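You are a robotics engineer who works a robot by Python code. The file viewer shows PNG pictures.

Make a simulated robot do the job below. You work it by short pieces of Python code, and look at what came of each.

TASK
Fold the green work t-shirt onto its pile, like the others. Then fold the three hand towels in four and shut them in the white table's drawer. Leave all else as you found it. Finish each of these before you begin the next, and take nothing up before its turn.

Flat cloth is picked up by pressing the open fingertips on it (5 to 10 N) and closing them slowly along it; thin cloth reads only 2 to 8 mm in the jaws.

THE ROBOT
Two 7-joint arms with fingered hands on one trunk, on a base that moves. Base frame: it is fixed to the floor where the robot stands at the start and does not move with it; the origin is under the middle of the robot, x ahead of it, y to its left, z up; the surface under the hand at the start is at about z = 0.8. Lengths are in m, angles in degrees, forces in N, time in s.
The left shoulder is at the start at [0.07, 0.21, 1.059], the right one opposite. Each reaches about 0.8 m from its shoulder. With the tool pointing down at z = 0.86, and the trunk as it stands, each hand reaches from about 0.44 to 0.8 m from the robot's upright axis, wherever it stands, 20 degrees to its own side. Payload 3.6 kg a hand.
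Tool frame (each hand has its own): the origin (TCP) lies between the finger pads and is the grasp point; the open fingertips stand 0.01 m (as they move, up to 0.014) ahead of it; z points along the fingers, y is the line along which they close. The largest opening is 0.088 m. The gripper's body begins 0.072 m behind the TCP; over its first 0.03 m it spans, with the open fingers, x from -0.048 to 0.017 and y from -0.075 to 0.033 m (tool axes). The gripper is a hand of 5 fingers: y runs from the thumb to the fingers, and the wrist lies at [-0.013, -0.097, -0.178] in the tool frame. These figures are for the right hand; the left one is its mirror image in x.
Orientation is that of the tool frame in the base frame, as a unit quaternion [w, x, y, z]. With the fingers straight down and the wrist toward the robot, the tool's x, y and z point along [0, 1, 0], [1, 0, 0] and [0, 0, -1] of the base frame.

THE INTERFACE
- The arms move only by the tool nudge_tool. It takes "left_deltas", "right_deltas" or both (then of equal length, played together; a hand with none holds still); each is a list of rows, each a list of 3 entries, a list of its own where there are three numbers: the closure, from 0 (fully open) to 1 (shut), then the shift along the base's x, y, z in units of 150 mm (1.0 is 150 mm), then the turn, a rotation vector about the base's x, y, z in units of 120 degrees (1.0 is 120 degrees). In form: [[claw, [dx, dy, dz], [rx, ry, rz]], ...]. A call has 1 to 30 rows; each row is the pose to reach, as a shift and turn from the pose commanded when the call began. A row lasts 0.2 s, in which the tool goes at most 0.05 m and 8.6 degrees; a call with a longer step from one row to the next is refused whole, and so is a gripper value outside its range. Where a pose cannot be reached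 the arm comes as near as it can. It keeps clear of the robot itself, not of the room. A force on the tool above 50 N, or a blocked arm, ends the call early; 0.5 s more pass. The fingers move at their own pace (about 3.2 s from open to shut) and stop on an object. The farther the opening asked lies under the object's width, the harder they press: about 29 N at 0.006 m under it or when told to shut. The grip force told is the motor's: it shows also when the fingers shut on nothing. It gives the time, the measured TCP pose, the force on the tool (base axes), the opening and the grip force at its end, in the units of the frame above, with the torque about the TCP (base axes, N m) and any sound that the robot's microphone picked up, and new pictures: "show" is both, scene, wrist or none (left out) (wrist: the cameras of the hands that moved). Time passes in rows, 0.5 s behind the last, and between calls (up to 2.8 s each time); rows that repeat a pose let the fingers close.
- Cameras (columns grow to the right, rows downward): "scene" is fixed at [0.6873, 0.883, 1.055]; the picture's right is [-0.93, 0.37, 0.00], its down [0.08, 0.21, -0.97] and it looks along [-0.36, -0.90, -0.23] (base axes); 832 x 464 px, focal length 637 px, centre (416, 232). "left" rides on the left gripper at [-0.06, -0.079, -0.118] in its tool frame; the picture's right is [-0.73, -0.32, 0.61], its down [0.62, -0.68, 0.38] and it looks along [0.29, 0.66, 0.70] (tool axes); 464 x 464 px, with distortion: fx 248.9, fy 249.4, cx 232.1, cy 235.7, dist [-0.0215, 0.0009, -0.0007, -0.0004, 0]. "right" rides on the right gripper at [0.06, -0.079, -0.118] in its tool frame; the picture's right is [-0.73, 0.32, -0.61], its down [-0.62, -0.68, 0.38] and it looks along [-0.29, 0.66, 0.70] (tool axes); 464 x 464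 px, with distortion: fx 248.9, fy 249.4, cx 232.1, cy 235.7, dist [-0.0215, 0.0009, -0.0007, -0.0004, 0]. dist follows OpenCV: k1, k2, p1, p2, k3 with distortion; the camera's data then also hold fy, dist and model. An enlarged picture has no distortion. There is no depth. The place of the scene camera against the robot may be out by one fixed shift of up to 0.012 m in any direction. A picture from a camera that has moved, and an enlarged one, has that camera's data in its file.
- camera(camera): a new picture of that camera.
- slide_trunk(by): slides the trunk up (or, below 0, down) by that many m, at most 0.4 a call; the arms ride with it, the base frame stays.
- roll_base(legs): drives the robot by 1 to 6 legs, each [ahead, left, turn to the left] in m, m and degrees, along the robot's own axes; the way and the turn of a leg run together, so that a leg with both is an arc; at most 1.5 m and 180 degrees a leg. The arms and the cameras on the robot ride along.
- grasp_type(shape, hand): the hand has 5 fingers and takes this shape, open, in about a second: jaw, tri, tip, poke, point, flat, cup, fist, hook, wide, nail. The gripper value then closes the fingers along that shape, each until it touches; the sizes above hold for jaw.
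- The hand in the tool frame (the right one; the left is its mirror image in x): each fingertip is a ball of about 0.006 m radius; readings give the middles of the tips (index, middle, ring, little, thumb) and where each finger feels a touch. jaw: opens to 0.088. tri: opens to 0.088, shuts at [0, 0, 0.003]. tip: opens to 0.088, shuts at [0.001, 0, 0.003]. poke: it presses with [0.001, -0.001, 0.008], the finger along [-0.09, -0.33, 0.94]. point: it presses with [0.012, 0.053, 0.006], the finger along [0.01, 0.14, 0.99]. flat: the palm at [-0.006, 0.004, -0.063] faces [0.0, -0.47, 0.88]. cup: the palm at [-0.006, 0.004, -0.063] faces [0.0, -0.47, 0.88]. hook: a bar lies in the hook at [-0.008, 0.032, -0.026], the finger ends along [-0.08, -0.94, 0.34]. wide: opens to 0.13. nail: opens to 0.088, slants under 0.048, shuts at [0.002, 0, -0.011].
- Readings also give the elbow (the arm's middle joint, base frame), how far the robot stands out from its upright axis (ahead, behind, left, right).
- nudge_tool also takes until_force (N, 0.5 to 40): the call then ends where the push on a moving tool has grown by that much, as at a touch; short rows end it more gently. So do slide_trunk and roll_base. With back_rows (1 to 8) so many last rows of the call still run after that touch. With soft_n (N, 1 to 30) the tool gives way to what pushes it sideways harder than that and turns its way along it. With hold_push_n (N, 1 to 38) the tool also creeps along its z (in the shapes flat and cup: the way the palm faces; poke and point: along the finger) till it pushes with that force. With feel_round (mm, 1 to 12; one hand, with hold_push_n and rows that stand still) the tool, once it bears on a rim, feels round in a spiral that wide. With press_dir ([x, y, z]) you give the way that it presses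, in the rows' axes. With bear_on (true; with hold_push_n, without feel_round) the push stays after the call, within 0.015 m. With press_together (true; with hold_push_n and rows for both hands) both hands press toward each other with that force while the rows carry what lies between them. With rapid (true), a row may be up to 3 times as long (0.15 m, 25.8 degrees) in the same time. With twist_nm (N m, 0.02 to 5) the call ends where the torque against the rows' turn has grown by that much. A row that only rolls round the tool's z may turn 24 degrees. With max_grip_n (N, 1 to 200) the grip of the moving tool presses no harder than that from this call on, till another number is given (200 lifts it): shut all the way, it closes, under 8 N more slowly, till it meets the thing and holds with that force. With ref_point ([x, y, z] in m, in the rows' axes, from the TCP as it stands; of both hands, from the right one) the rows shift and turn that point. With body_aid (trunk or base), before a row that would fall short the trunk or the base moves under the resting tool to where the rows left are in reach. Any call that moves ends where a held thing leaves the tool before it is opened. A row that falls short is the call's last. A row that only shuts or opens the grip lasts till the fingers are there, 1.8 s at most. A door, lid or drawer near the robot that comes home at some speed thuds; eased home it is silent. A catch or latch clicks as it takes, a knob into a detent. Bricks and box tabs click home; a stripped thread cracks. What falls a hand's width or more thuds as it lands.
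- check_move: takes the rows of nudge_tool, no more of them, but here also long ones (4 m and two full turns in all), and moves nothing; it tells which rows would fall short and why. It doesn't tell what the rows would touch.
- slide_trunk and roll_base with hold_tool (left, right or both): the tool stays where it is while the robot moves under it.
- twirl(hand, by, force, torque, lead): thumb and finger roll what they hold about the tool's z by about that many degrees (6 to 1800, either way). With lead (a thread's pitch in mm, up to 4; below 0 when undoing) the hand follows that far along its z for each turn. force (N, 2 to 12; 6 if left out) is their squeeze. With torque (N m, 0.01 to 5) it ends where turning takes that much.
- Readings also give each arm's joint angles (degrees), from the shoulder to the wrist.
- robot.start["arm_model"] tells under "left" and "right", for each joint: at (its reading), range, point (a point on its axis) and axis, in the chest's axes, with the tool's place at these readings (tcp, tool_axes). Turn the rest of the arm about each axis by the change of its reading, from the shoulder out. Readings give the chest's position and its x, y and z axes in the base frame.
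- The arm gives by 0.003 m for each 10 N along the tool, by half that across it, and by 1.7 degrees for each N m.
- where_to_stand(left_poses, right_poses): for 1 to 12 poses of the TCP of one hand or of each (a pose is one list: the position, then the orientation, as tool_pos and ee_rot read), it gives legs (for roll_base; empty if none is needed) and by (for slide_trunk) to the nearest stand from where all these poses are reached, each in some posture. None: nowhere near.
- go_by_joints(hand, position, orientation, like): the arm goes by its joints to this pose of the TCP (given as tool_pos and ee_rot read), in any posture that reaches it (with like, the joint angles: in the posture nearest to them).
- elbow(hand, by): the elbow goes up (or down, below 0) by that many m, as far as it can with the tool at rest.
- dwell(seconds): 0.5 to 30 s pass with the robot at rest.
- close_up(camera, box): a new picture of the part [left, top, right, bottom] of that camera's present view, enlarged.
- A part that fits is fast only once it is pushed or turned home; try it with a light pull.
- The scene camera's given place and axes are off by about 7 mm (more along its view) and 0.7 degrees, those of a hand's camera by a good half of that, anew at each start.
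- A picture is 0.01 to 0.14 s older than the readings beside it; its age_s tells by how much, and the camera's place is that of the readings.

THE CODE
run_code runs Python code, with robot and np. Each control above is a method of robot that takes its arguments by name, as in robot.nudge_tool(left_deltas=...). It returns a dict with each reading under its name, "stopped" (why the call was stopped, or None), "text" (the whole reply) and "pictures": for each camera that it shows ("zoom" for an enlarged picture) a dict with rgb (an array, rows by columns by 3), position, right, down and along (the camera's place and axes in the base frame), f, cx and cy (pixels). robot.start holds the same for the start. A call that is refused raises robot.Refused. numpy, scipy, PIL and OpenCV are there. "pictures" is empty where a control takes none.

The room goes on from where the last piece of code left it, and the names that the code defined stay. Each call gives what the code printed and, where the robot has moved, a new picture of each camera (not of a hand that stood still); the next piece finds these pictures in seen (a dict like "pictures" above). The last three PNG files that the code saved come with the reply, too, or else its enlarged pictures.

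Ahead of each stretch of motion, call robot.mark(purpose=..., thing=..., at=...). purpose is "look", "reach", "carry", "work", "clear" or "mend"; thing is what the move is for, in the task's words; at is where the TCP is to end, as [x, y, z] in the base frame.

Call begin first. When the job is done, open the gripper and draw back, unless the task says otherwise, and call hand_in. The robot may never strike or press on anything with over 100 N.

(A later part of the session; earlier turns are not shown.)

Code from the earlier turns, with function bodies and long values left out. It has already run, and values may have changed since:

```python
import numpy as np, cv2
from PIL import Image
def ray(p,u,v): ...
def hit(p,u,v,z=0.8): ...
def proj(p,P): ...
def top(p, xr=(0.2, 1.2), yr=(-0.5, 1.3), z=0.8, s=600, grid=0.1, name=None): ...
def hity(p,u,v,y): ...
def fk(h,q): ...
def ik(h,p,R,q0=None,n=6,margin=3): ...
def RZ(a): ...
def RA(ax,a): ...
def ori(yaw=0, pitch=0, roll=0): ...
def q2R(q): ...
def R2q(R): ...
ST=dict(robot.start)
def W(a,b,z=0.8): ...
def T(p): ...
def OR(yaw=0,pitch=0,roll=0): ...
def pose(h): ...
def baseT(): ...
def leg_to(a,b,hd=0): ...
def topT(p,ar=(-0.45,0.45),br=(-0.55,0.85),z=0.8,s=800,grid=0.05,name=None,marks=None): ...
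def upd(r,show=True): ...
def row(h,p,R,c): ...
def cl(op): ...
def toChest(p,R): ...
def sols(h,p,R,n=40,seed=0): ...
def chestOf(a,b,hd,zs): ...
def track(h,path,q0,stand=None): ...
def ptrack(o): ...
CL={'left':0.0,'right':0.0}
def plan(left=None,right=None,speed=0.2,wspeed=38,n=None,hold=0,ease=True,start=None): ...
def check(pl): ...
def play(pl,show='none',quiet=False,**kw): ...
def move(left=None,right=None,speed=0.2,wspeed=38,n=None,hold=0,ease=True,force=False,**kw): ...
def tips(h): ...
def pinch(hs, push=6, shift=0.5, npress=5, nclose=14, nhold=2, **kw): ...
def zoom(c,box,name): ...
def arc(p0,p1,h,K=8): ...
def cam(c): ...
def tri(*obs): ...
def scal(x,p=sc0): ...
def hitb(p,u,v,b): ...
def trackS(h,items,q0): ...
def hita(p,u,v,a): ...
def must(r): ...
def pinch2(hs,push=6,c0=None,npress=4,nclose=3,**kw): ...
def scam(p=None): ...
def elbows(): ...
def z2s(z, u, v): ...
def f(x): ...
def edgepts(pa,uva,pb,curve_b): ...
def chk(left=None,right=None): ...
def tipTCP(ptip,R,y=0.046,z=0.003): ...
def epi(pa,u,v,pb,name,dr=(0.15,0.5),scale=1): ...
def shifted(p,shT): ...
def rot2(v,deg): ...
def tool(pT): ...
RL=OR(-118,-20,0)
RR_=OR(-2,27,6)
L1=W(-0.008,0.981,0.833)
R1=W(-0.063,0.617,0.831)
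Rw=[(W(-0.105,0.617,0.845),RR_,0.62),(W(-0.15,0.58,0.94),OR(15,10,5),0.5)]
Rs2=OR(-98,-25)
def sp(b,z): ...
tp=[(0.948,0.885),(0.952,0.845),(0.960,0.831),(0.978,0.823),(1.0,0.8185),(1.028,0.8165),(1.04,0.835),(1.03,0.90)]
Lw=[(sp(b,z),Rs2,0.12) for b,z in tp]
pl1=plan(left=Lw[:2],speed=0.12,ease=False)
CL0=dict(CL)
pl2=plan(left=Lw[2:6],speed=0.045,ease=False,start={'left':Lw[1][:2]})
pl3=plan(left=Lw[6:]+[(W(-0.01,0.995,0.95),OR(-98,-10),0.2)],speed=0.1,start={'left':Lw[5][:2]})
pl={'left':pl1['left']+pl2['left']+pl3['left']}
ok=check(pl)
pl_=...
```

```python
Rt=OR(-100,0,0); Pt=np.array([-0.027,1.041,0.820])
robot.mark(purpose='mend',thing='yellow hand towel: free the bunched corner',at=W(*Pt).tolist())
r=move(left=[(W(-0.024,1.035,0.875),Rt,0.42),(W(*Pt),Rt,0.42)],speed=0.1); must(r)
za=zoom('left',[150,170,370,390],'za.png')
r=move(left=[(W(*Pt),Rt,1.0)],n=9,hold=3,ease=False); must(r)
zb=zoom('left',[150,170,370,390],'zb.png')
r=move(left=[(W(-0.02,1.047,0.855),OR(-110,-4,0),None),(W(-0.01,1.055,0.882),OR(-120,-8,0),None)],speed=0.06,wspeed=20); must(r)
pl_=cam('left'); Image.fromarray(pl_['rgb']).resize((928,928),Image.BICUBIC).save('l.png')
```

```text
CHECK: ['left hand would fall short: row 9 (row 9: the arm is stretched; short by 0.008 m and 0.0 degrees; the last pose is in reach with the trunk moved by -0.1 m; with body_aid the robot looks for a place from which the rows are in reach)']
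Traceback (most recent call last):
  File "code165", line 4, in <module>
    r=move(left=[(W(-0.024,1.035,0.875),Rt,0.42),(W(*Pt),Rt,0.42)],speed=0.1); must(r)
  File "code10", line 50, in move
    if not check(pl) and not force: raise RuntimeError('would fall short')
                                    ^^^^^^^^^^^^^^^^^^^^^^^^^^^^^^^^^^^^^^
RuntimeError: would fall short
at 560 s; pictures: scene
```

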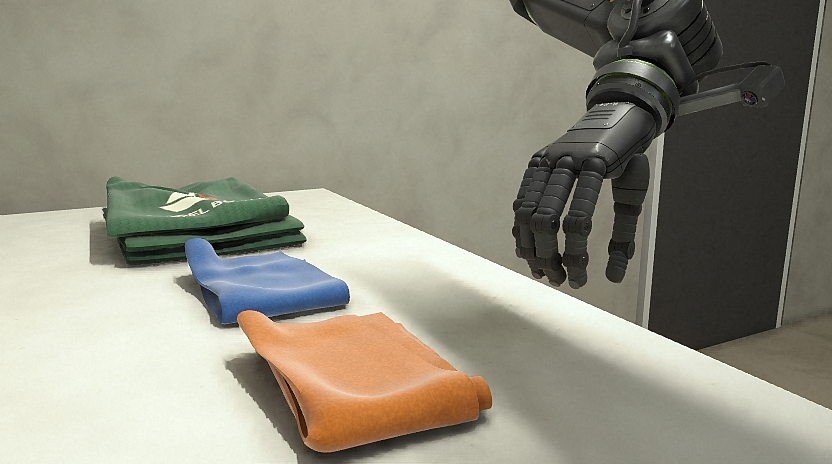

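```python
r=upd(robot.slide_trunk(by=-0.12,hold_tool='both')); must(r)
r=move(left=[(W(-0.024,1.035,0.875),Rt,0.42),(W(*Pt),Rt,0.42)],speed=0.1); must(r)
za=zoom('left',[150,170,370,390],'za.png')
r=move(left=[(W(*Pt),Rt,1.0)],n=9,hold=3,ease=False); must(r)
zb=zoom('left',[150,170,370,390],'zb.png')
r=move(left=[(W(-0.02,1.047,0.855),OR(-110,-4,0),None),(W(-0.01,1.055,0.882),OR(-120,-8,0),None)],speed=0.06,wspeed=20); must(r)
pl_=cam('left'); Image.fromarray(pl_['rgb']).resize((928,928),Image.BICUBIC).save('l.png')
```

```text
t 562.1 stopped: None | base [-0.472  0.7    0.1  ] chest z 1.3055
   left [-0.0104  0.9949  0.9508] F [0.5, 0.3, 0.1] op 0.0697 g 0.0 q [84, 60, -112, 90, 117, -56, -83]
   right [-0.15    0.5797  0.9404] F [-0.6, -0.1, -0.2] op 0.043 g 0.0 q [23, 60, -80, 142, -13, -66, 79]
   # right hand out of reach, approached as far as the arm can: row 1
   # stops so far: 1
t 564.5 stopped: None | base [-0.472  0.7    0.1  ] chest z 1.3037
   left [-0.0271  1.0407  0.8196] F [-0.2, 0.5, 1.2] op 0.053 g 0.1 q [60, 52, -104, 58, 138, -59, -120]
   right [-0.1503  0.5796  0.9397] F [-0.5, 0.0, -0.4] op 0.043 g 0.0 q [23, 60, -79, 142, -12, -66, 79]
   # left joints allow a turn about the tool's z of: [80.0, -90.0]
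   # stops so far: 1
t 568.8 stopped: None | base [-0.472  0.7    0.1  ] chest z 1.3037
   left [-0.0271  1.0413  0.82  ] F [0.0, 0.1, 0.6] op 0.0046 g 28.9 q [60, 51, -104, 57, 138, -60, -120]
   right [-0.1503  0.5796  0.9396] F [-0.4, -0.2, -0.3] op 0.043 g 0.0 q [23, 60, -79, 142, -12, -66, 79]
   # left joints allow a turn about the tool's z of: [80.0, -90.0]
   # stops so far: 1
t 570.6 stopped: None | base [-0.472  0.7    0.1  ] chest z 1.3023
   left [-0.01    1.055   0.8817] F [0.3, 0.5, 0.1] op 0.002 g 29.3 q [74, 53, -111, 67, 125, -67, -121]
   right [-0.1502  0.5796  0.9397] F [-0.8, -0.1, -0.3] op 0.043 g 0.1 q [23, 60, -79, 143, -12, -66, 79]
   # left joints allow a turn about the tool's z of: [90.0, -70.0]
   # stops so far: 1
at 571 s; pictures: scene, left, za.png, zb.png, l.png
```

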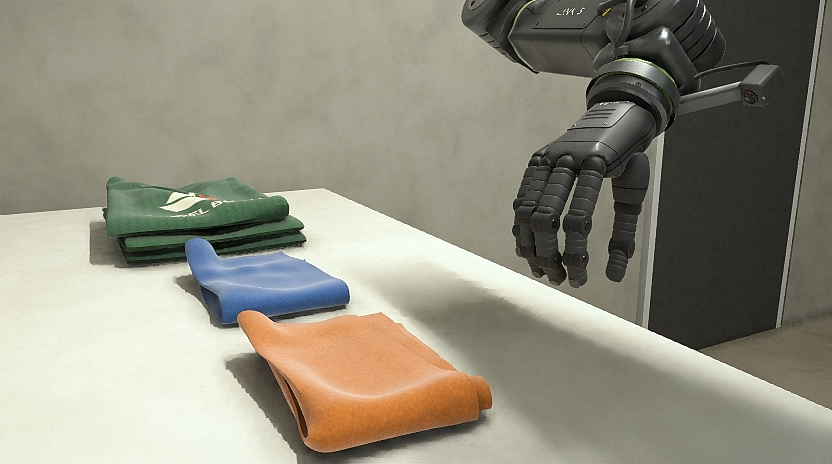

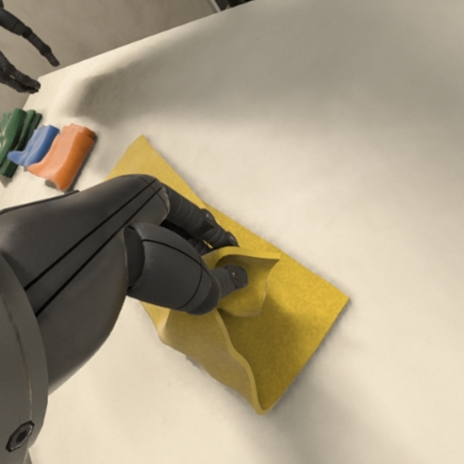

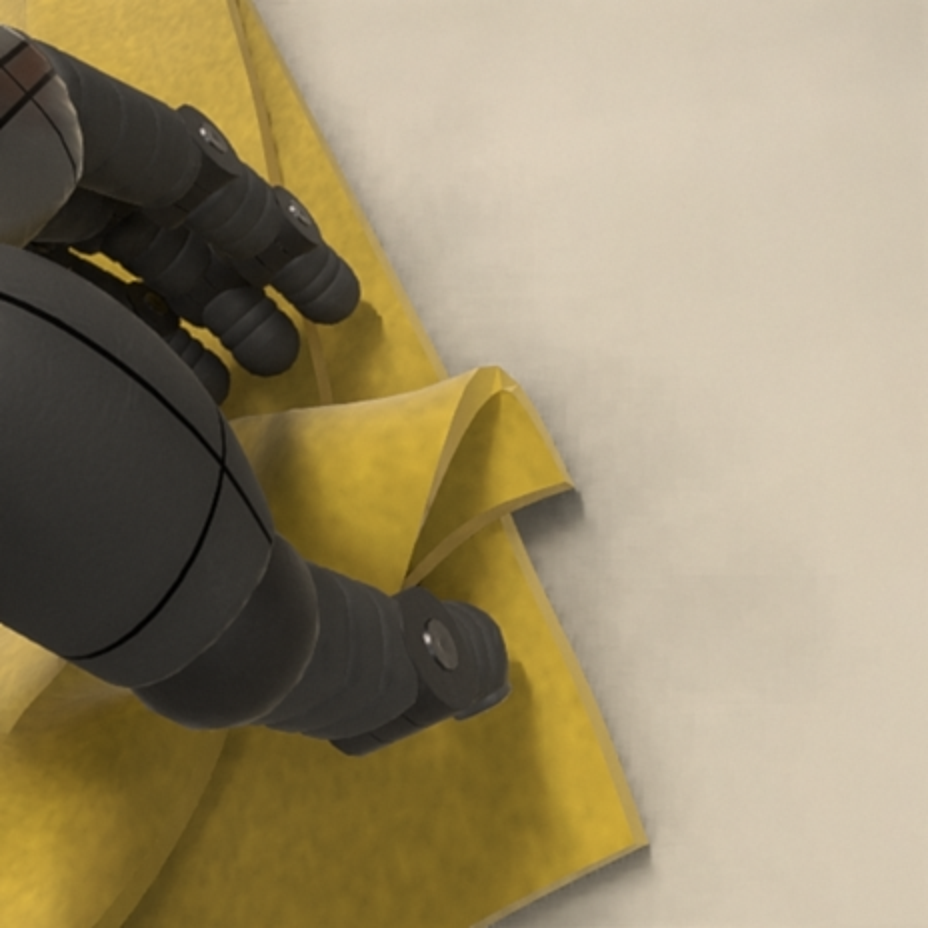

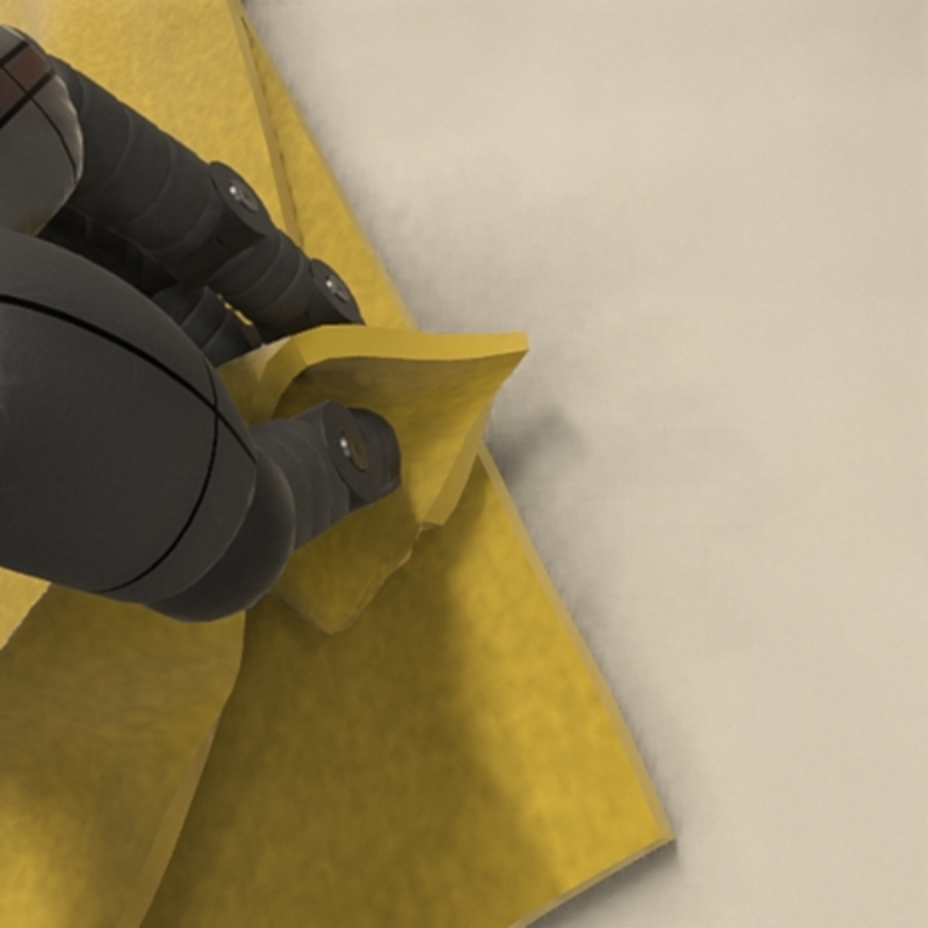

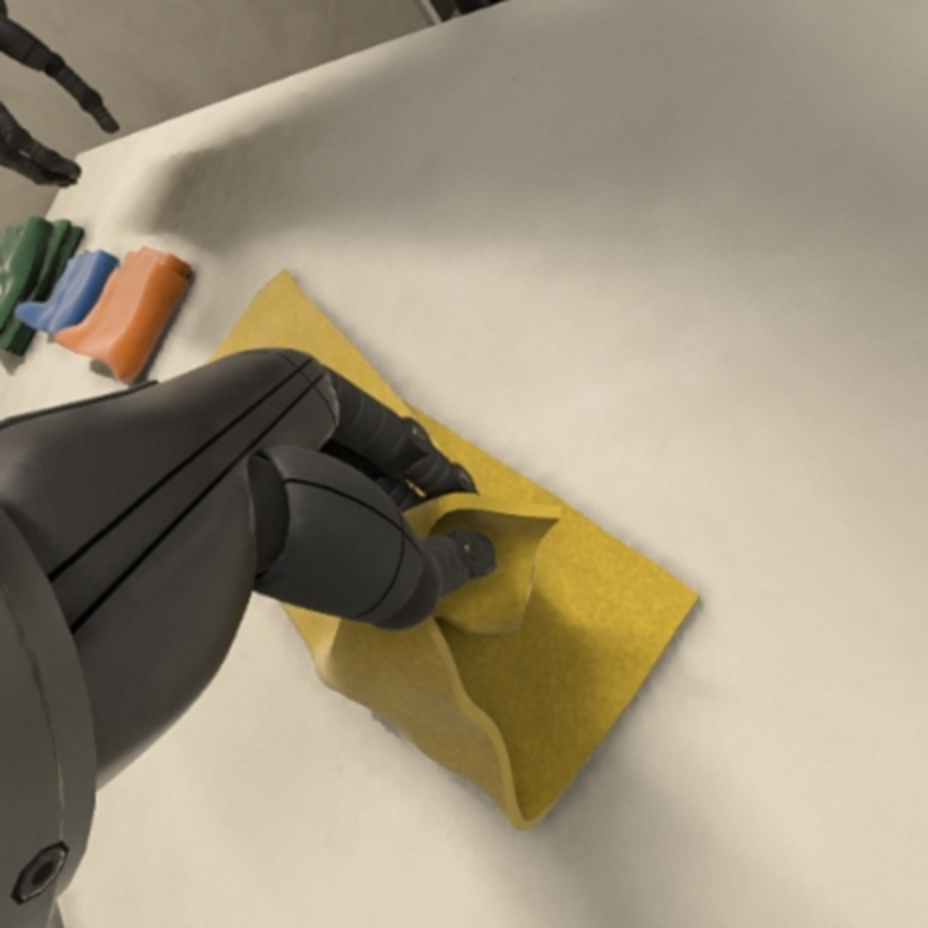

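```python
print([T(hit(pl_,u/2,v/2,0.806)).round(3) for u,v in [(700,597),(525,825),(285,270)]])
Lw=[(W(0.03,1.04,0.91),OR(-104,2,0),None),(W(0.072,1.02,0.912),OR(-90,10,0),None)]
pl=plan(left=Lw,speed=0.06,wspeed=22); ok=check(pl); print(ok)
ptrack(track('left',[(x[0],x[1]) for x in pl['left'][1::3]+pl['left'][-1:]],ST['left_joint angles']))
print(chk(left=[w[:2] for w in Lw]+[(W(0.04,1.05,0.87),OR(-92,16,0)),(W(0.0,1.066,0.835),OR(-98,20,0))]))
```

```text
[array([-0.031,  1.102,  0.806]), array([0.079, 1.08 , 0.806]), array([-0.133,  0.696,  0.806])]
True
     [  73   52 -108   63  128  -70 -120] margin 11 err 0.0 0.0
     [  71   49 -104   52  137  -74 -118] margin 7 err 0.0 0.0
     [  66   43  -93   40  140  -77 -114] margin 4 err 0.0 0.1
     [  64   41  -89   35  140  -77 -113] margin 4 err 0.0 0.1
['left hand would fall short: row 3, 4 (row 3: joint 5, 6 at its end (1 is at the shoulder); short by 0.021 m and 2.0 degrees; no clear posture reaches the last pose from here; it does with the base 0.071 m ahead and 0.071 to the left; it does with the tool turned by [30.0, -1.0, 0.0] degrees about the base axes; with body_aid the robot looks for a place from which the rows are in reach)']
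at 571 s; pictures: scene
```

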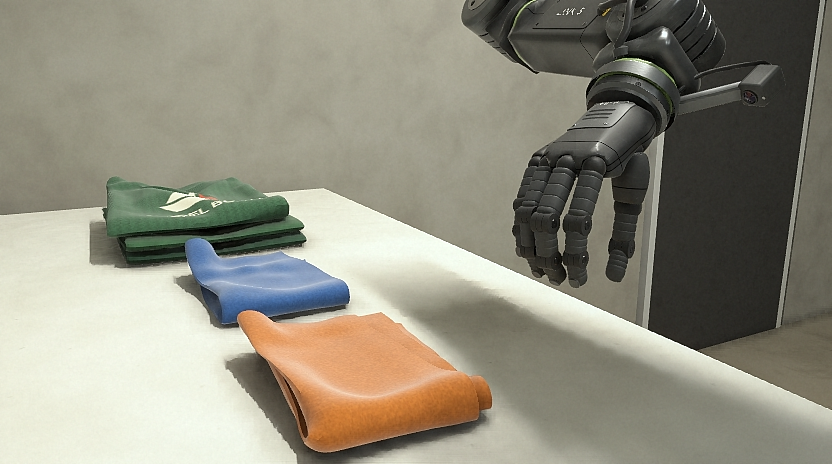

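```python
r=upd(robot.roll_base(legs=[leg_to(-0.472,0.79,0)],hold_tool='left')); must(r)
Lw=[(W(0.03,1.045,0.91),OR(-104,2,0),None),(W(0.072,1.03,0.912),OR(-90,8,3),None)]
print(chk(left=[w[:2] for w in Lw]+[(W(0.04,1.055,0.87),OR(-92,14,3)),(W(0.0,1.072,0.835),OR(-96,18,0))]))
r=move(left=Lw,speed=0.06,wspeed=22); must(r)
pl_=cam('left'); Image.fromarray(pl_['rgb']).resize((928,928),Image.BICUBIC).save('l.png')
pr=cam('right'); Image.fromarray(pr['rgb']).resize((928,928),Image.BICUBIC).save('r.png')
```

```text
t 573.2 stopped: None | base [-0.473  0.788  0.2  ] chest z 1.3012
   left [-0.0106  1.0523  0.8815] F [-0.2, 0.4, -0.2] op 0.002 g 28.9 q [76, 48, -112, 77, 121, -60, -107]
   right [-0.1499  0.6663  0.9391] F [-0.3, 0.1, -0.2] op 0.043 g 0.0 q [23, 60, -79, 143, -12, -66, 79]
   # stops so far: 1
['every row is in reach']
t 575.7 stopped: None | base [-0.473  0.788  0.2  ] chest z 1.3004
   left [0.072  1.0303 0.9115] F [-0.4, 0.7, 0.2] op 0.0015 g 29.7 q [70, 45, -100, 60, 142, -57, -103]
   right [-0.15    0.6669  0.9393] F [-0.5, 0.2, -0.3] op 0.043 g 0.1 q [23, 60, -79, 143, -12, -66, 79]
   # left joints allow a turn about the tool's z of: [30.0, -60.0]
   # stops so far: 1
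at 576 s; pictures: scene, right, left, l.png, r.png
```

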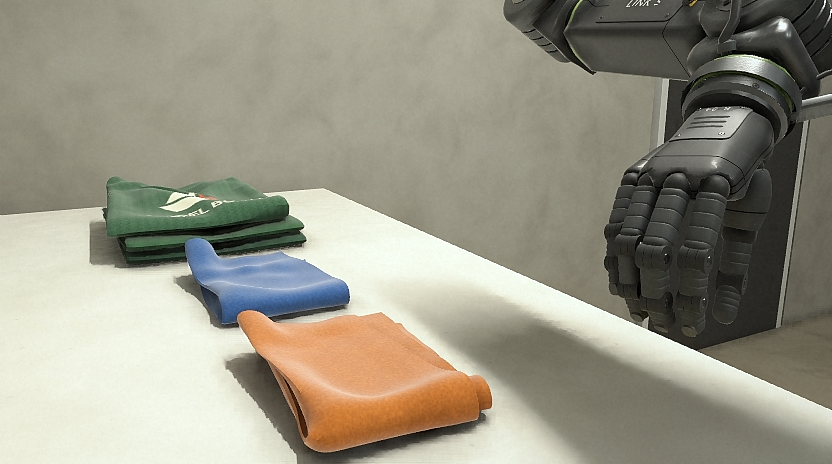

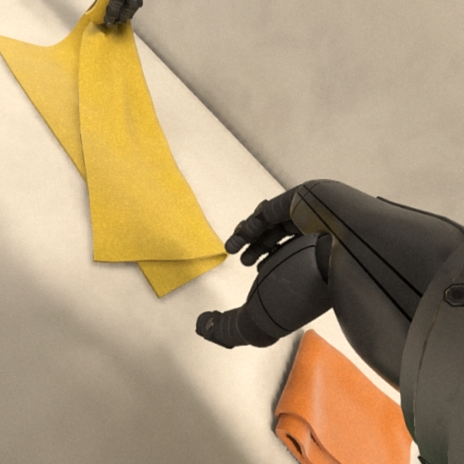

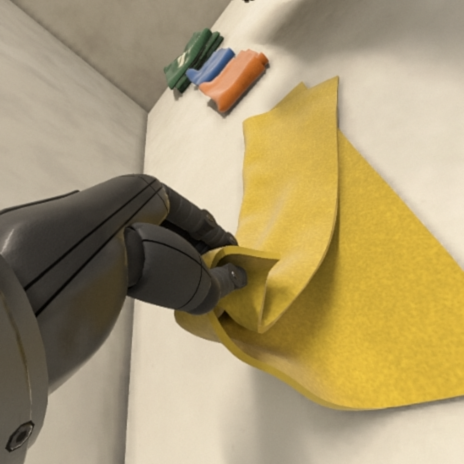

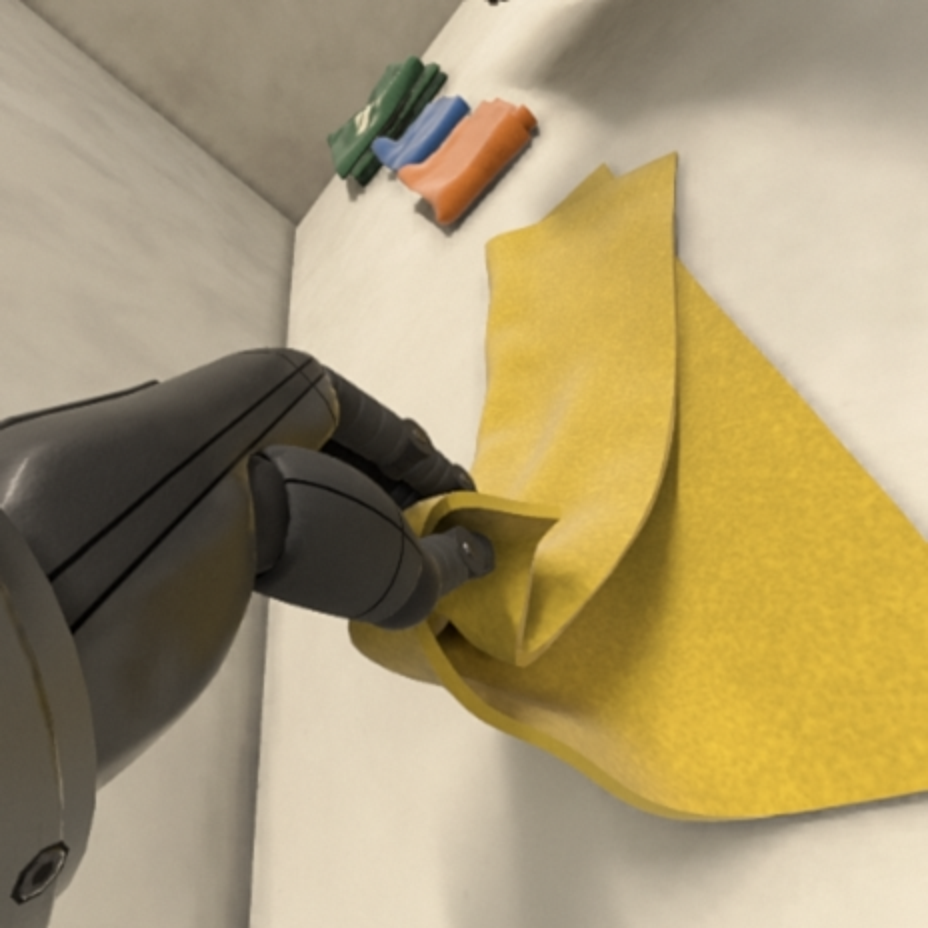

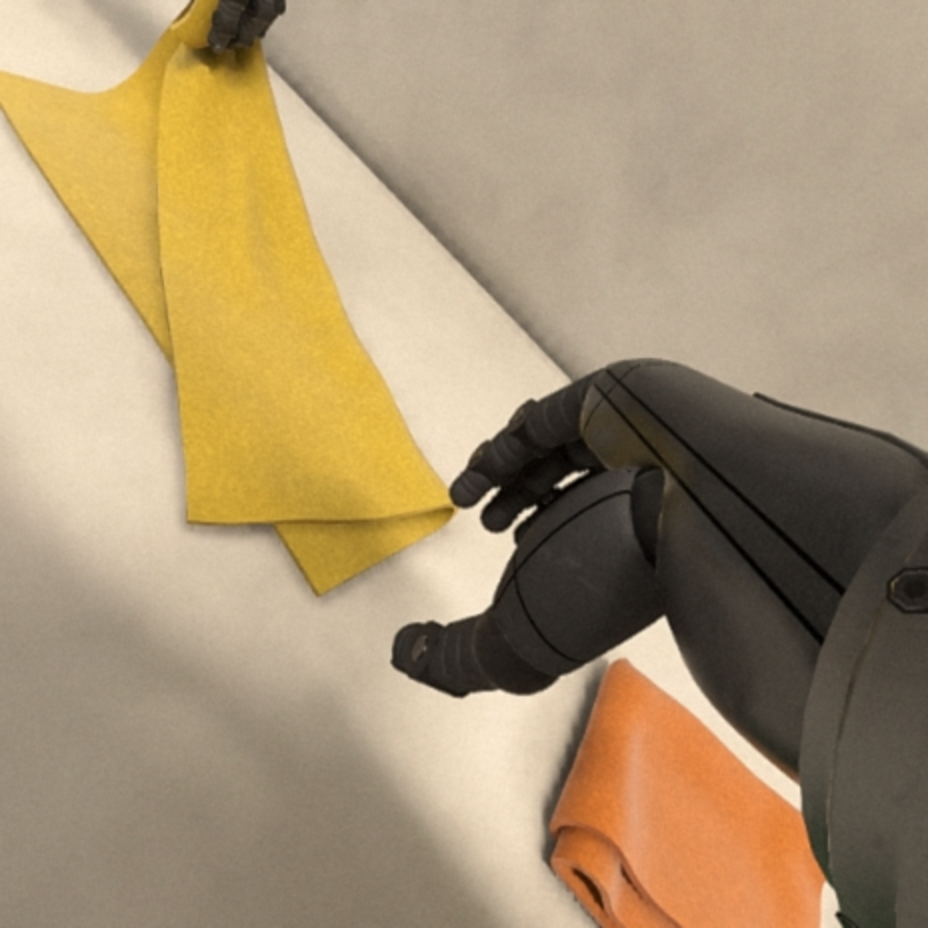

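```python
I1=topT(pl_,ar=(-0.22,0.2),br=(0.58,1.2),z=0.806,s=1400); I2=topT(pr,ar=(-0.22,0.2),br=(0.58,1.2),z=0.806,s=1400)
Image.fromarray(np.vstack([np.array(I1),np.array(I2)])).save('top.png')
print('top R corner',tri((pl_,677/2,153/2),(pr,188/2,521/2)),'bot R corner',tri((pl_,605/2,164/2),(pr,319/2,596/2)),'fold R',tri((pl_,487/2,247/2),(pr,455/2,510/2)))
zl=zoom('left',[160,220,360,420],'zl.png'); zr=zoom('right',[50,0,170,120],'zr.png')
```

```text
top R corner (array([-0.1293,  0.7591,  0.8079]), [0.1, 0.2]) bot R corner (array([-0.1057,  0.6875,  0.8082]), [0.6, 1.0]) fold R (array([0.0065, 0.6648, 0.825 ]), [1.5, 2.0])
at 576 s; pictures: top.png, zl.png, zr.png
```

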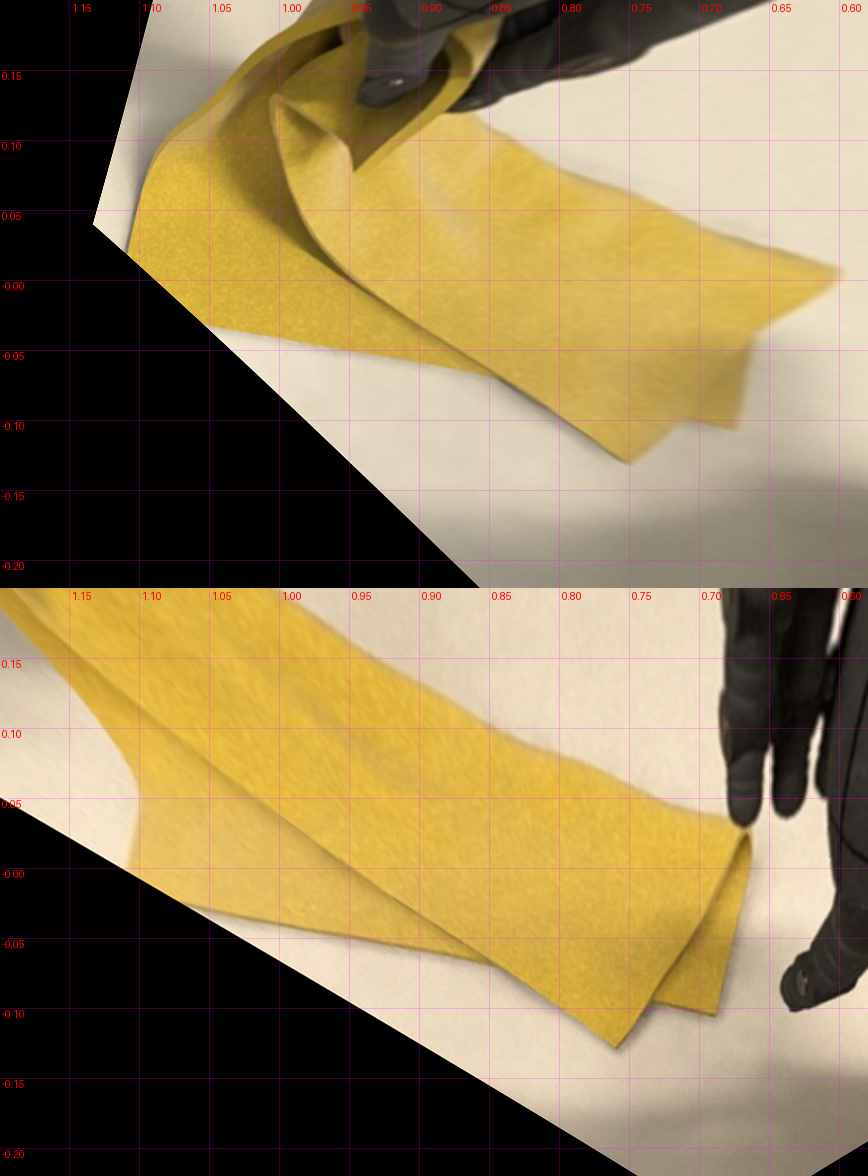

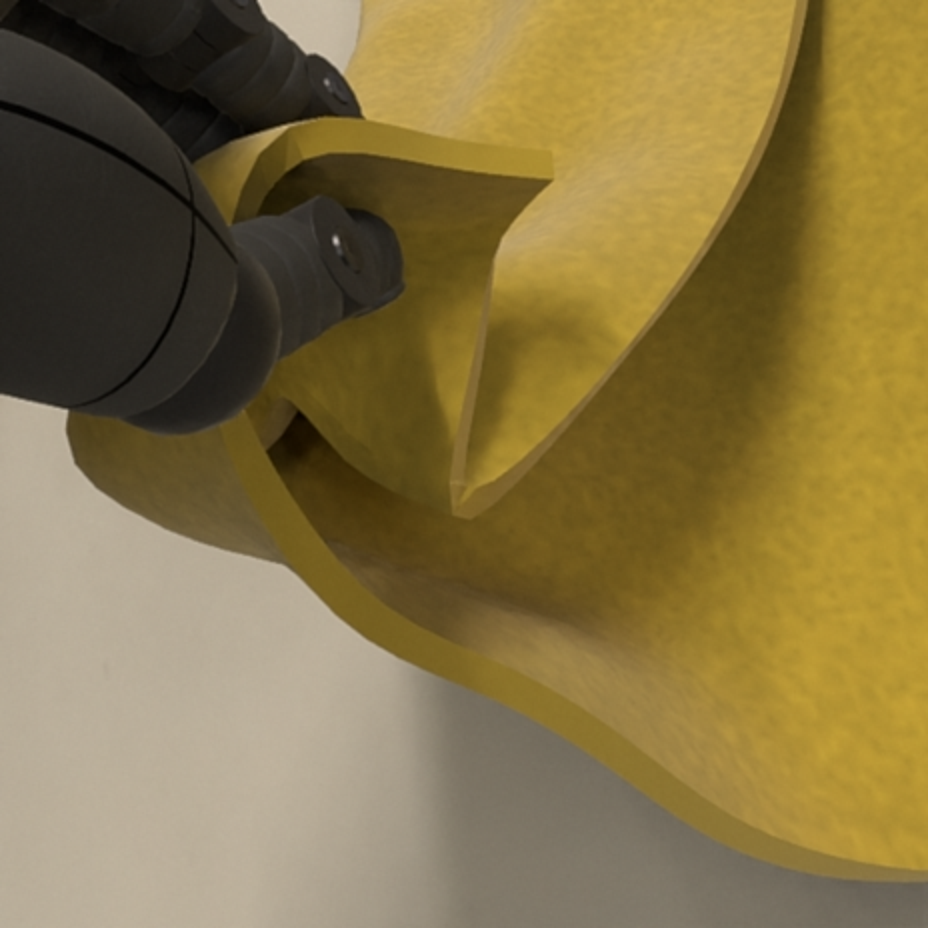

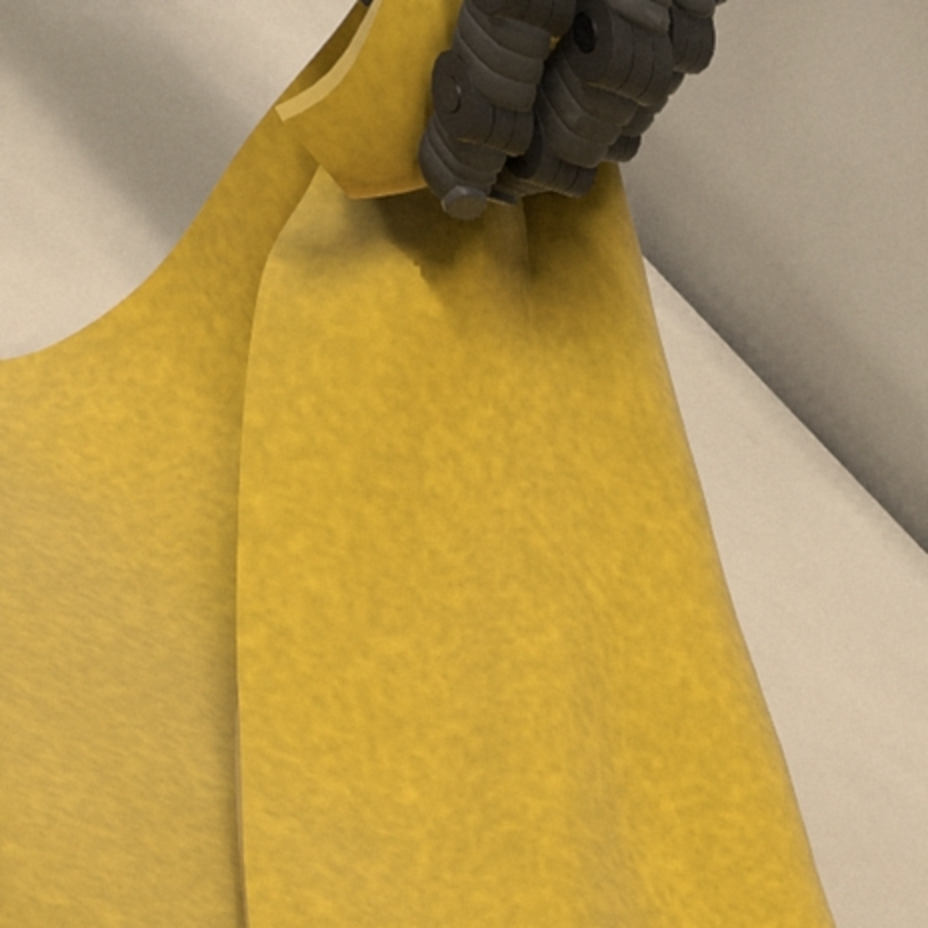

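```python
pL,RL=pose('left')
def jawhit(p,u,v,y0=0.0,pL=None,RL=None):
    d=RL.T@ray(p,u,v); o=RL.T@(np.array(p['position'])-pL); t=(y0-o[1])/d[1]; return (o+t*d).round(4)
for nm,uv in [('tip',(552,165)),('short1',(440,155)),('short2',(340,135)),('short3',(280,165)),('long1',(500,240)),('long2',(480,350))]:
    print(nm,jawhit(zl,uv[0]/2,uv[1]/2,0.002,pL,RL),jawhit(zl,uv[0]/2,uv[1]/2,-0.006,pL,RL))
print('tip tri',(RL.T@(W(*tri((zl,552/2,165/2),(zr,280/2,113/2))[0])-pL)).round(4),tri((zl,552/2,165/2),(zr,280/2,113/2))[1])
print('bend tri',(RL.T@(W(*tri((zl,500/2,240/2),(zr,352/2,197/2))[0])-pL)).round(4),tri((zl,500/2,240/2),(zr,352/2,197/2))[1])
print(ST['left_fingertips'])
```

```text
tip [-0.0288  0.002   0.0104] [-0.0318 -0.006  -0.0021]
short1 [-0.0215  0.002  -0.0069] [-0.0251 -0.006  -0.0177]
short2 [-0.0169  0.002  -0.0221] [-0.021  -0.006  -0.0314]
short3 [-0.0096  0.002  -0.0248] [-0.0144 -0.006  -0.0339]
long1 [-0.0151  0.002   0.0176] [-0.0194 -0.006   0.0044]
long2 [0.0041 0.002  0.0406] [-0.0021 -0.006   0.0251]
tip tri [-0.0286  0.002   0.0099] [1.8, 1.4]
bend tri [-0.0141  0.0033  0.0192] [1.7, 1.4]
[[-0.0056, 0.0126, 0.0048], [0.0089, 0.0083, 0.003], [0.024, 0.0026, 0.0013], [0.0364, 0.0031, -0.0103], [-0.0013, 0.0, -0.0003]]
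at 576 s; pictures: none, as the robot has not moved
```

```python
Lw=[(W(0.07,1.0,0.99),OR(-72,6,-20),None),(W(0.06,0.93,1.10),OR(-40,3,-48),None),(W(0.04,0.86,1.21),OR(-5,0,-75),None)]
Rw=[(W(-0.13,0.58,0.99),OR(22,0,28),0.5),(W(-0.12,0.50,1.03),OR(5,0,55),0.48),(W(-0.12,0.47,1.04),OR(-20,0,76),0.45)]
pl=plan(left=Lw,right=Rw,speed=0.15,wspeed=34); ok=check(pl); print(ok,len(pl['left']))
for h in ('left','right'): print(h); o=track(h,[(x[0],x[1]) for x in pl[h][1::3]+pl[h][-1:]],ST[h+'_joint angles']); ptrack(o); globals()['q_'+h]=o[-1][0]
ptrack(track('left',[(W(0.04,0.85,1.3),OR(0,0,-82)),(W(0.045,0.855,1.37),OR(0,0,-85))],q_left))
```

```text
CHECK: ['right hand would fall short: row 17, 18, 19 (row 17: joint 3, 5 at its end (1 is at the shoulder); short by 0.004 m and 6.0 degrees; another posture of the arm reaches the last pose; with body_aid the robot looks for a place from which the rows are in reach)']
False 19
left
     [ 63  45 -83  60 129 -64 -90] margin 17 err 0.0 0.0
     [ 71  44 -89  61 133 -69 -67] margin 12 err 0.0 0.0
     [ 70  47 -81  68 134 -67 -43] margin 14 err 0.0 0.0
     [ 64  49 -68  79 129 -62 -16] margin 19 err 0.0 0.0
     [ 50  51 -48  94 118 -51  11] margin 30 err 0.0 0.0
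     [ 44  54 -43 111 101 -34  44] margin 33 err 0.0 0.0
     [ 43  54 -43 116  88 -29  62] margin 28 err 0.0 0.0
right
     [ 25  69 -74 143   0 -54  78] margin 1 err 0.0 0.0
     [ 32  87 -69 134  61 -22  40] margin 10 err 0.0 0.0
     [ 60  95 -97 126 131 -16 -19] margin 18 err 0.0 0.0
     [  99  103 -133  119  153  -26  -32] margin 11 err 0.0 0.1
     [ 116  115 -146  118  152  -29  -28] margin 1 err 0.0 0.1
     [ 113  121 -146  120  163  -23  -34] margin 1 err 0.003 2.8
     [ 113  123 -146  122  163  -21  -32] margin 1 err 0.004 4.5
     [ 48  51 -36 121  73 -35  88] margin 23 err 0.0 0.0
     [ 58  49 -34 118  78 -39  92] margin 26 err 0.0 0.0
at 576 s; pictures: scene
```

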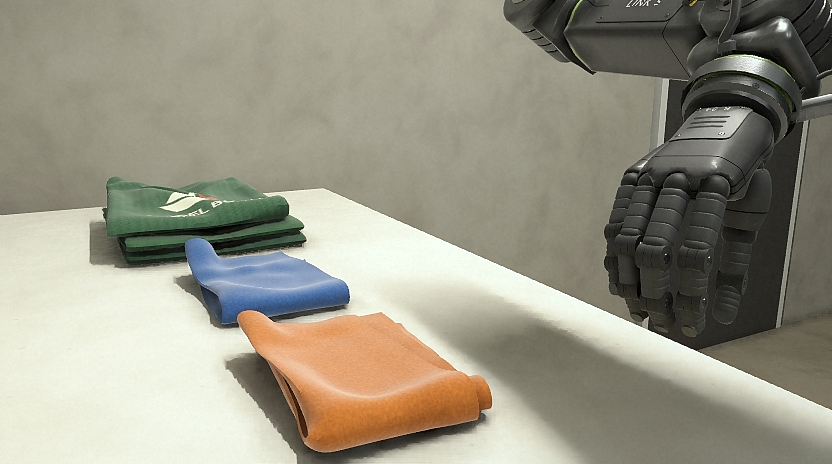

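```python
Rw=[(W(-0.06,0.58,0.965),OR(15,5,32),0.5),(W(-0.04,0.51,0.99),OR(3,0,60),0.48),(W(-0.06,0.46,1.02),OR(-15,0,78),0.45)]
pl=plan(left=Lw,right=Rw,speed=0.15,wspeed=34); ok=check(pl); print(ok,len(pl['left']))
ptrack(track('right',[(x[0],x[1]) for x in pl['right'][1::3]+pl['right'][-1:]],ST['right_joint angles']))
if ok:
    robot.mark(purpose='mend',thing='yellow hand towel: hang it up again to redo the first fold',at=W(-0.08,0.77,1.37).tolist())
    r=play(pl); must(r)
    r=upd(robot.roll_base(legs=[leg_to(-0.595,0.68,0)])); must(r)
    r=move(left=[(W(-0.085,0.735,1.29),OR(0,0,-82),None),(W(-0.08,0.74,1.375),OR(0,0,-85),None)],speed=0.09,hold=2); must(r)
```

```text
True 20
     [ 25  67 -73 140  -1 -53  79] margin 4 err 0.0 0.0
     [ 40  77 -77 123  43 -17  58] margin 21 err 0.0 0.0
     [  2  74 -32 112 110 -22  -2] margin 32 err 0.0 0.0
     [-13  58  -3 103 115 -41  -5] margin 40 err 0.0 0.0
     [-18  46  11 101 113 -50  -2] margin 31 err 0.0 0.0
     [-21  37  21 102 113 -53   1] margin 28 err 0.0 0.0
     [-23  31  27 103 113 -53   3] margin 28 err 0.0 0.0
     [-23  31  27 103 113 -54   3] margin 27 err 0.0 0.0
t 581.1 stopped: None | base [-0.473  0.788  0.2  ] chest z 1.302
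   left [0.0406 0.8599 1.2106] F [-2.4, 0.4, 0.1] op 0.0012 g 29.3 q [89, 63, -99, 116, 136, -4, 29]
   right [-0.0604  0.46    1.0202] F [1.9, 2.5, -0.1] op 0.0474 g 0.0 q [-37, 58, 12, 103, 161, -32, -30]
   # left joints allow a turn about the tool's z of: [0.0, -120.0]
   # right joints allow a turn about the tool's z of: [30.0, -60.0]
   # stops so far: 1
t 583.3 stopped: None | base [-0.594  0.679 -0.3  ] chest z 1.302
   left [-0.0845  0.7466  1.2113] F [-2.4, 0.5, -0.3] op 0.0012 g 29.2 q [89, 63, -100, 116, 136, -4, 29]
   right [-0.1872  0.3475  1.0205] F [2.0, 2.5, 0.1] op 0.0474 g 0.1 q [-37, 58, 12, 103, 161, -32, -30]
   # stops so far: 1
t 586.8 stopped: None | base [-0.594  0.679 -0.3  ] chest z 1.302
   left [-0.0787  0.7411  1.3748] F [-3.2, 1.1, -0.3] op 0.0012 g 28.5 q [126, 60, -119, 119, 151, 2, 43]
   right [-0.1858  0.3481  1.0203] F [1.9, 2.6, 0.6] op 0.0474 g 0.0 q [-37, 58, 12, 103, 161, -32, -30]
   # left joints allow a turn about the tool's z of: [20.0, -110.0]
   # stops so far: 1
at 587 s; pictures: scene, right, left
```

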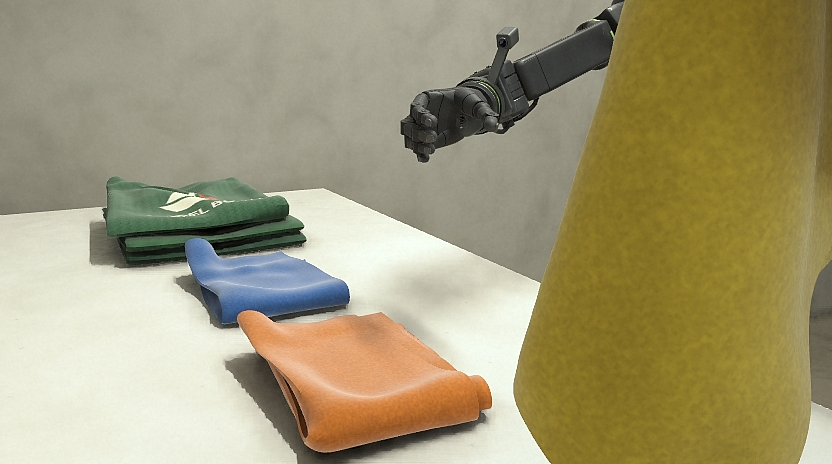

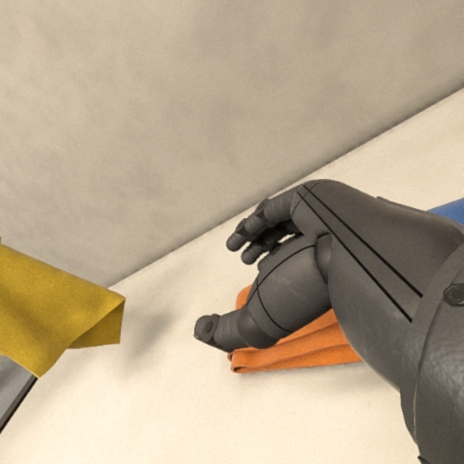

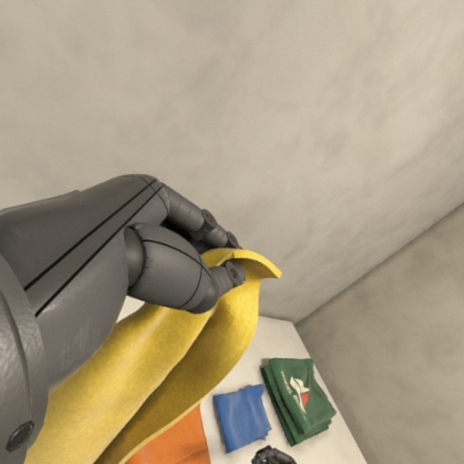

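```python
zr=zoom('right',[0,220,190,410],'zr.png'); ps=scam(); pr=cam('right'); pl_=cam('left')
Image.fromarray(ps['rgb']).save('s.png'); Image.fromarray(pl_['rgb']).resize((928,928),Image.BICUBIC).save('l.png')
print(T(zr['position']))
```

```text
[-0.2888676   0.26896832  1.1035    ]
at 588 s; pictures: zr.png, s.png, l.png
```

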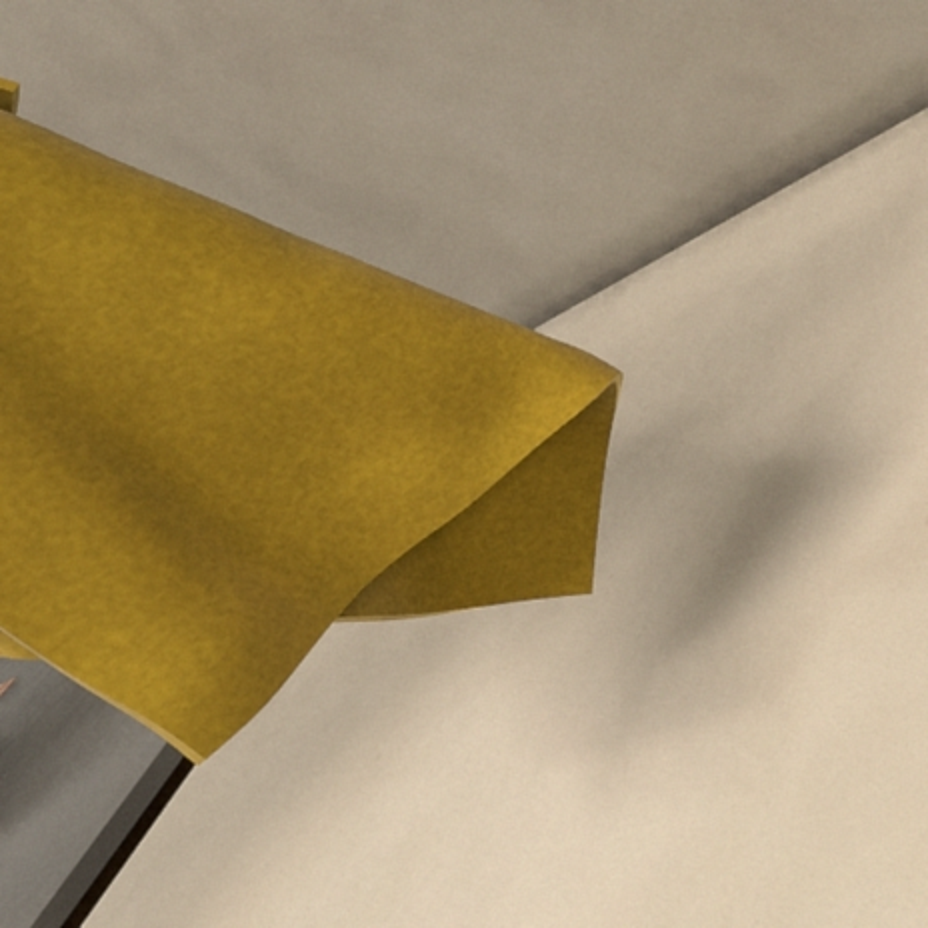

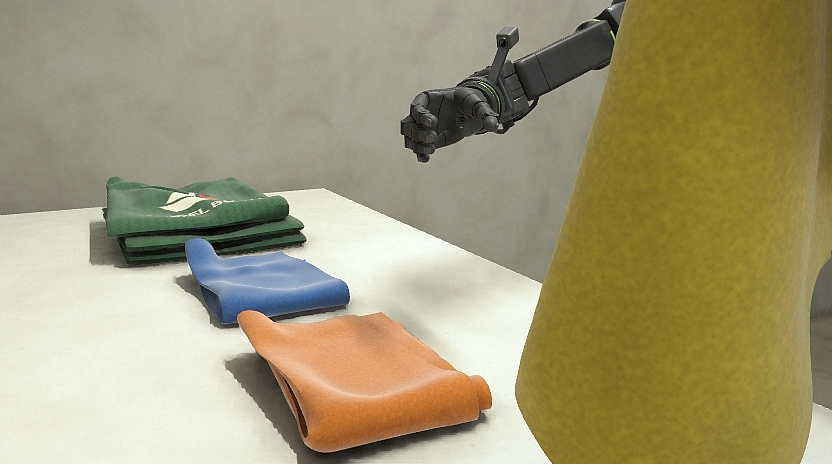

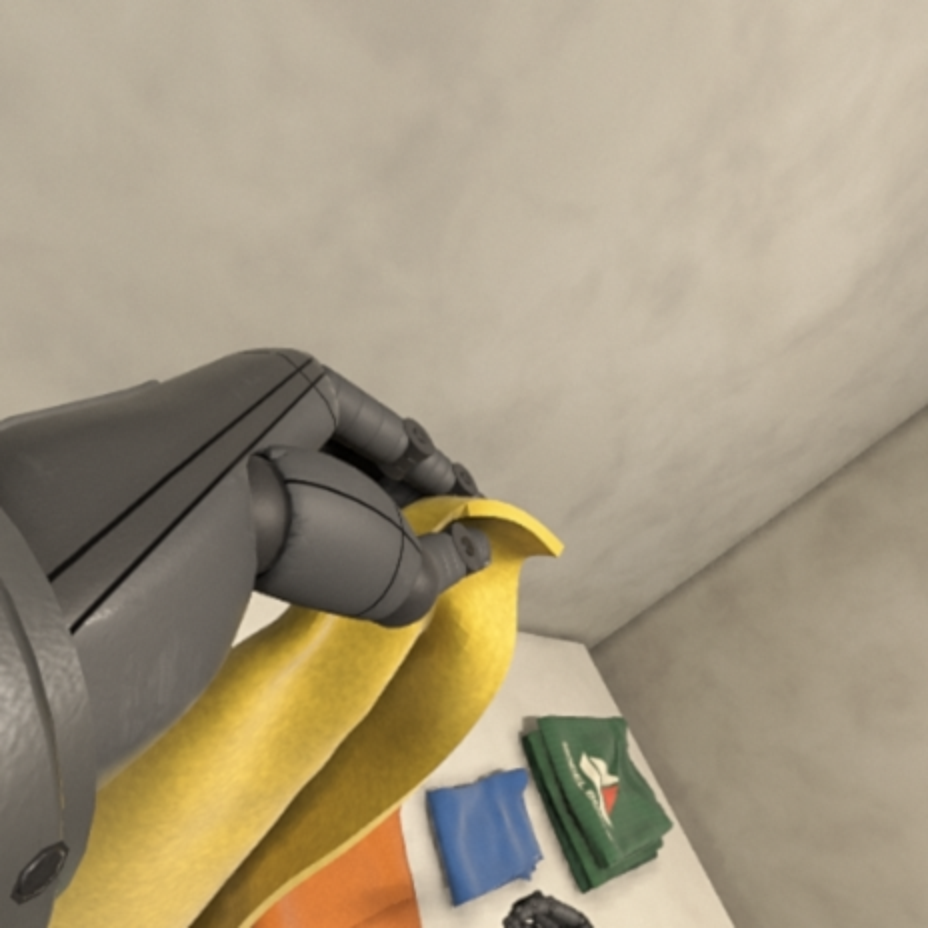

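```python
print('fold',tri((zr,622/2,378/2),(ps,516,392)))
pLT=T(pose('left')[0])
for z in (0.97,0.98,0.99,1.0):
    q=T(hit(zr,203/2,764/2,z)); print(z,q.round(3),round(float(np.linalg.norm(q-pLT)),3))
print([T(hit(zr,u/2,v/2,z)).round(3) for u,v,z in [(270,695,0.977),(340,612,0.97),(480,497,0.955)]])
for dy in (60,75,90):
    pl=plan(left=[(W(-0.075,0.74,1.375),OR(dy/2,0,-85),None),(W(-0.07,0.74,1.375),OR(dy,0,-85),None)],speed=0.1,wspeed=20)
    print(dy,check(pl)); ptrack(track('left',[(x[0],x[1]) for x in pl['left'][1::4]+pl['left'][-1:]],ST['left_joint angles']))
```

```text
fold (array([-0.0074,  0.6867,  0.9351]), [2.4, 4.2])
0.97 [-0.16   0.736  0.97 ] 0.413
0.98 [-0.169  0.701  0.98 ] 0.407
0.99 [-0.179  0.666  0.99 ] 0.405
1.0 [-0.189  0.631  1.   ] 0.406
[array([-0.15 ,  0.696,  0.977]), array([-0.118,  0.708,  0.97 ]), array([-0.07 ,  0.696,  0.955])]
CHECK: ['left hand would fall short: row 7, 8, 9, 10, 11, 12, 13, 14, 15, 16, 17, 18 (row 7: joint 3, 5 at its end (1 is at the shoulder); short by 0.002 m and 5.0 degrees; another posture of the arm reaches the last pose; with body_aid the robot looks for a place from which the rows are in reach)']
60 False
     [ 137   56 -132  121  139   10   60] margin 15 err 0.0 0.1
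     [ 150   45 -146  129  163   31   48] margin 1 err 0.001 1.8
     [ 147   42 -146  132  163   49   48] margin 1 err 0.004 12.7
     [ 143   37 -146  134  163   66   47] margin 1 err 0.008 23.3
     [ 33 -22 -21 132 142  80 -92] margin 1 err 0.001 3.2
     [ 33 -22 -21 132 142  80 -92] margin 1 err 0.001 3.2
CHECK: ['left hand would fall short: row 7, 8, 9, 10, 11, 12, 13, 14, 15, 16, 17, 18, 19, 20, 21, 22 (row 7: joint 3, 5 at its end (1 is at the shoulder); short by 0.002 m and 5.0 degrees; another posture of the arm reaches the last pose; with body_aid the robot looks for a place from which the rows are in reach)']
75 False
     [ 137   56 -132  121  139   10   60] margin 15 err 0.0 0.1
     [ 151   46 -146  129  163   31   48] margin 1 err 0.001 1.9
     [ 147   42 -146  133  163   49   48] margin 1 err 0.004 12.7
     [ 143   37 -146  134  163   66   47] margin 1 err 0.008 23.3
     [ 33 -22 -24 131 136  80 -89] margin 1 err 0.001 3.5
     [ 33 -22 -29 126 122  80 -81] margin 1 err 0.002 5.1
     [ 33 -22 -29 126 122  80 -81] margin 1 err 0.002 5.1
CHECK: ['left hand would fall short: row 7, 8, 9, 10, 11, 12, 13, 14, 15, 16, 17, 18, 19, 20, 21, 22, 23, 24, 25, 26 (row 7: joint 3, 5 at its end (1 is at the shoulder); short by 0.002 m and 5.0 degrees; another posture of the arm reaches the last pose; with body_aid the robot looks for a place from which the rows are in reach)']
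90 False
     [ 137   56 -132  121  139   10   60] margin 15 err 0.0 0.1
     [ 151   46 -146  129  163   31   48] margin 1 err 0.001 1.9
     [ 147   42 -146  133  163   49   48] margin 1 err 0.004 12.7
     [ 143   37 -146  135  163   66   47] margin 1 err 0.008 23.3
     [ 33 -22 -24 132 136  80 -89] margin 1 err 0.002 3.6
     [ 33 -22 -30 124 117  80 -78] margin 1 err 0.003 6.2
     [ 34 -22 -33 119 105  80 -71] margin 1 err 0.004 9.9
     [ 34 -22 -33 119 105  80 -71] margin 1 err 0.004 9.9
at 588 s; pictures: scene
```

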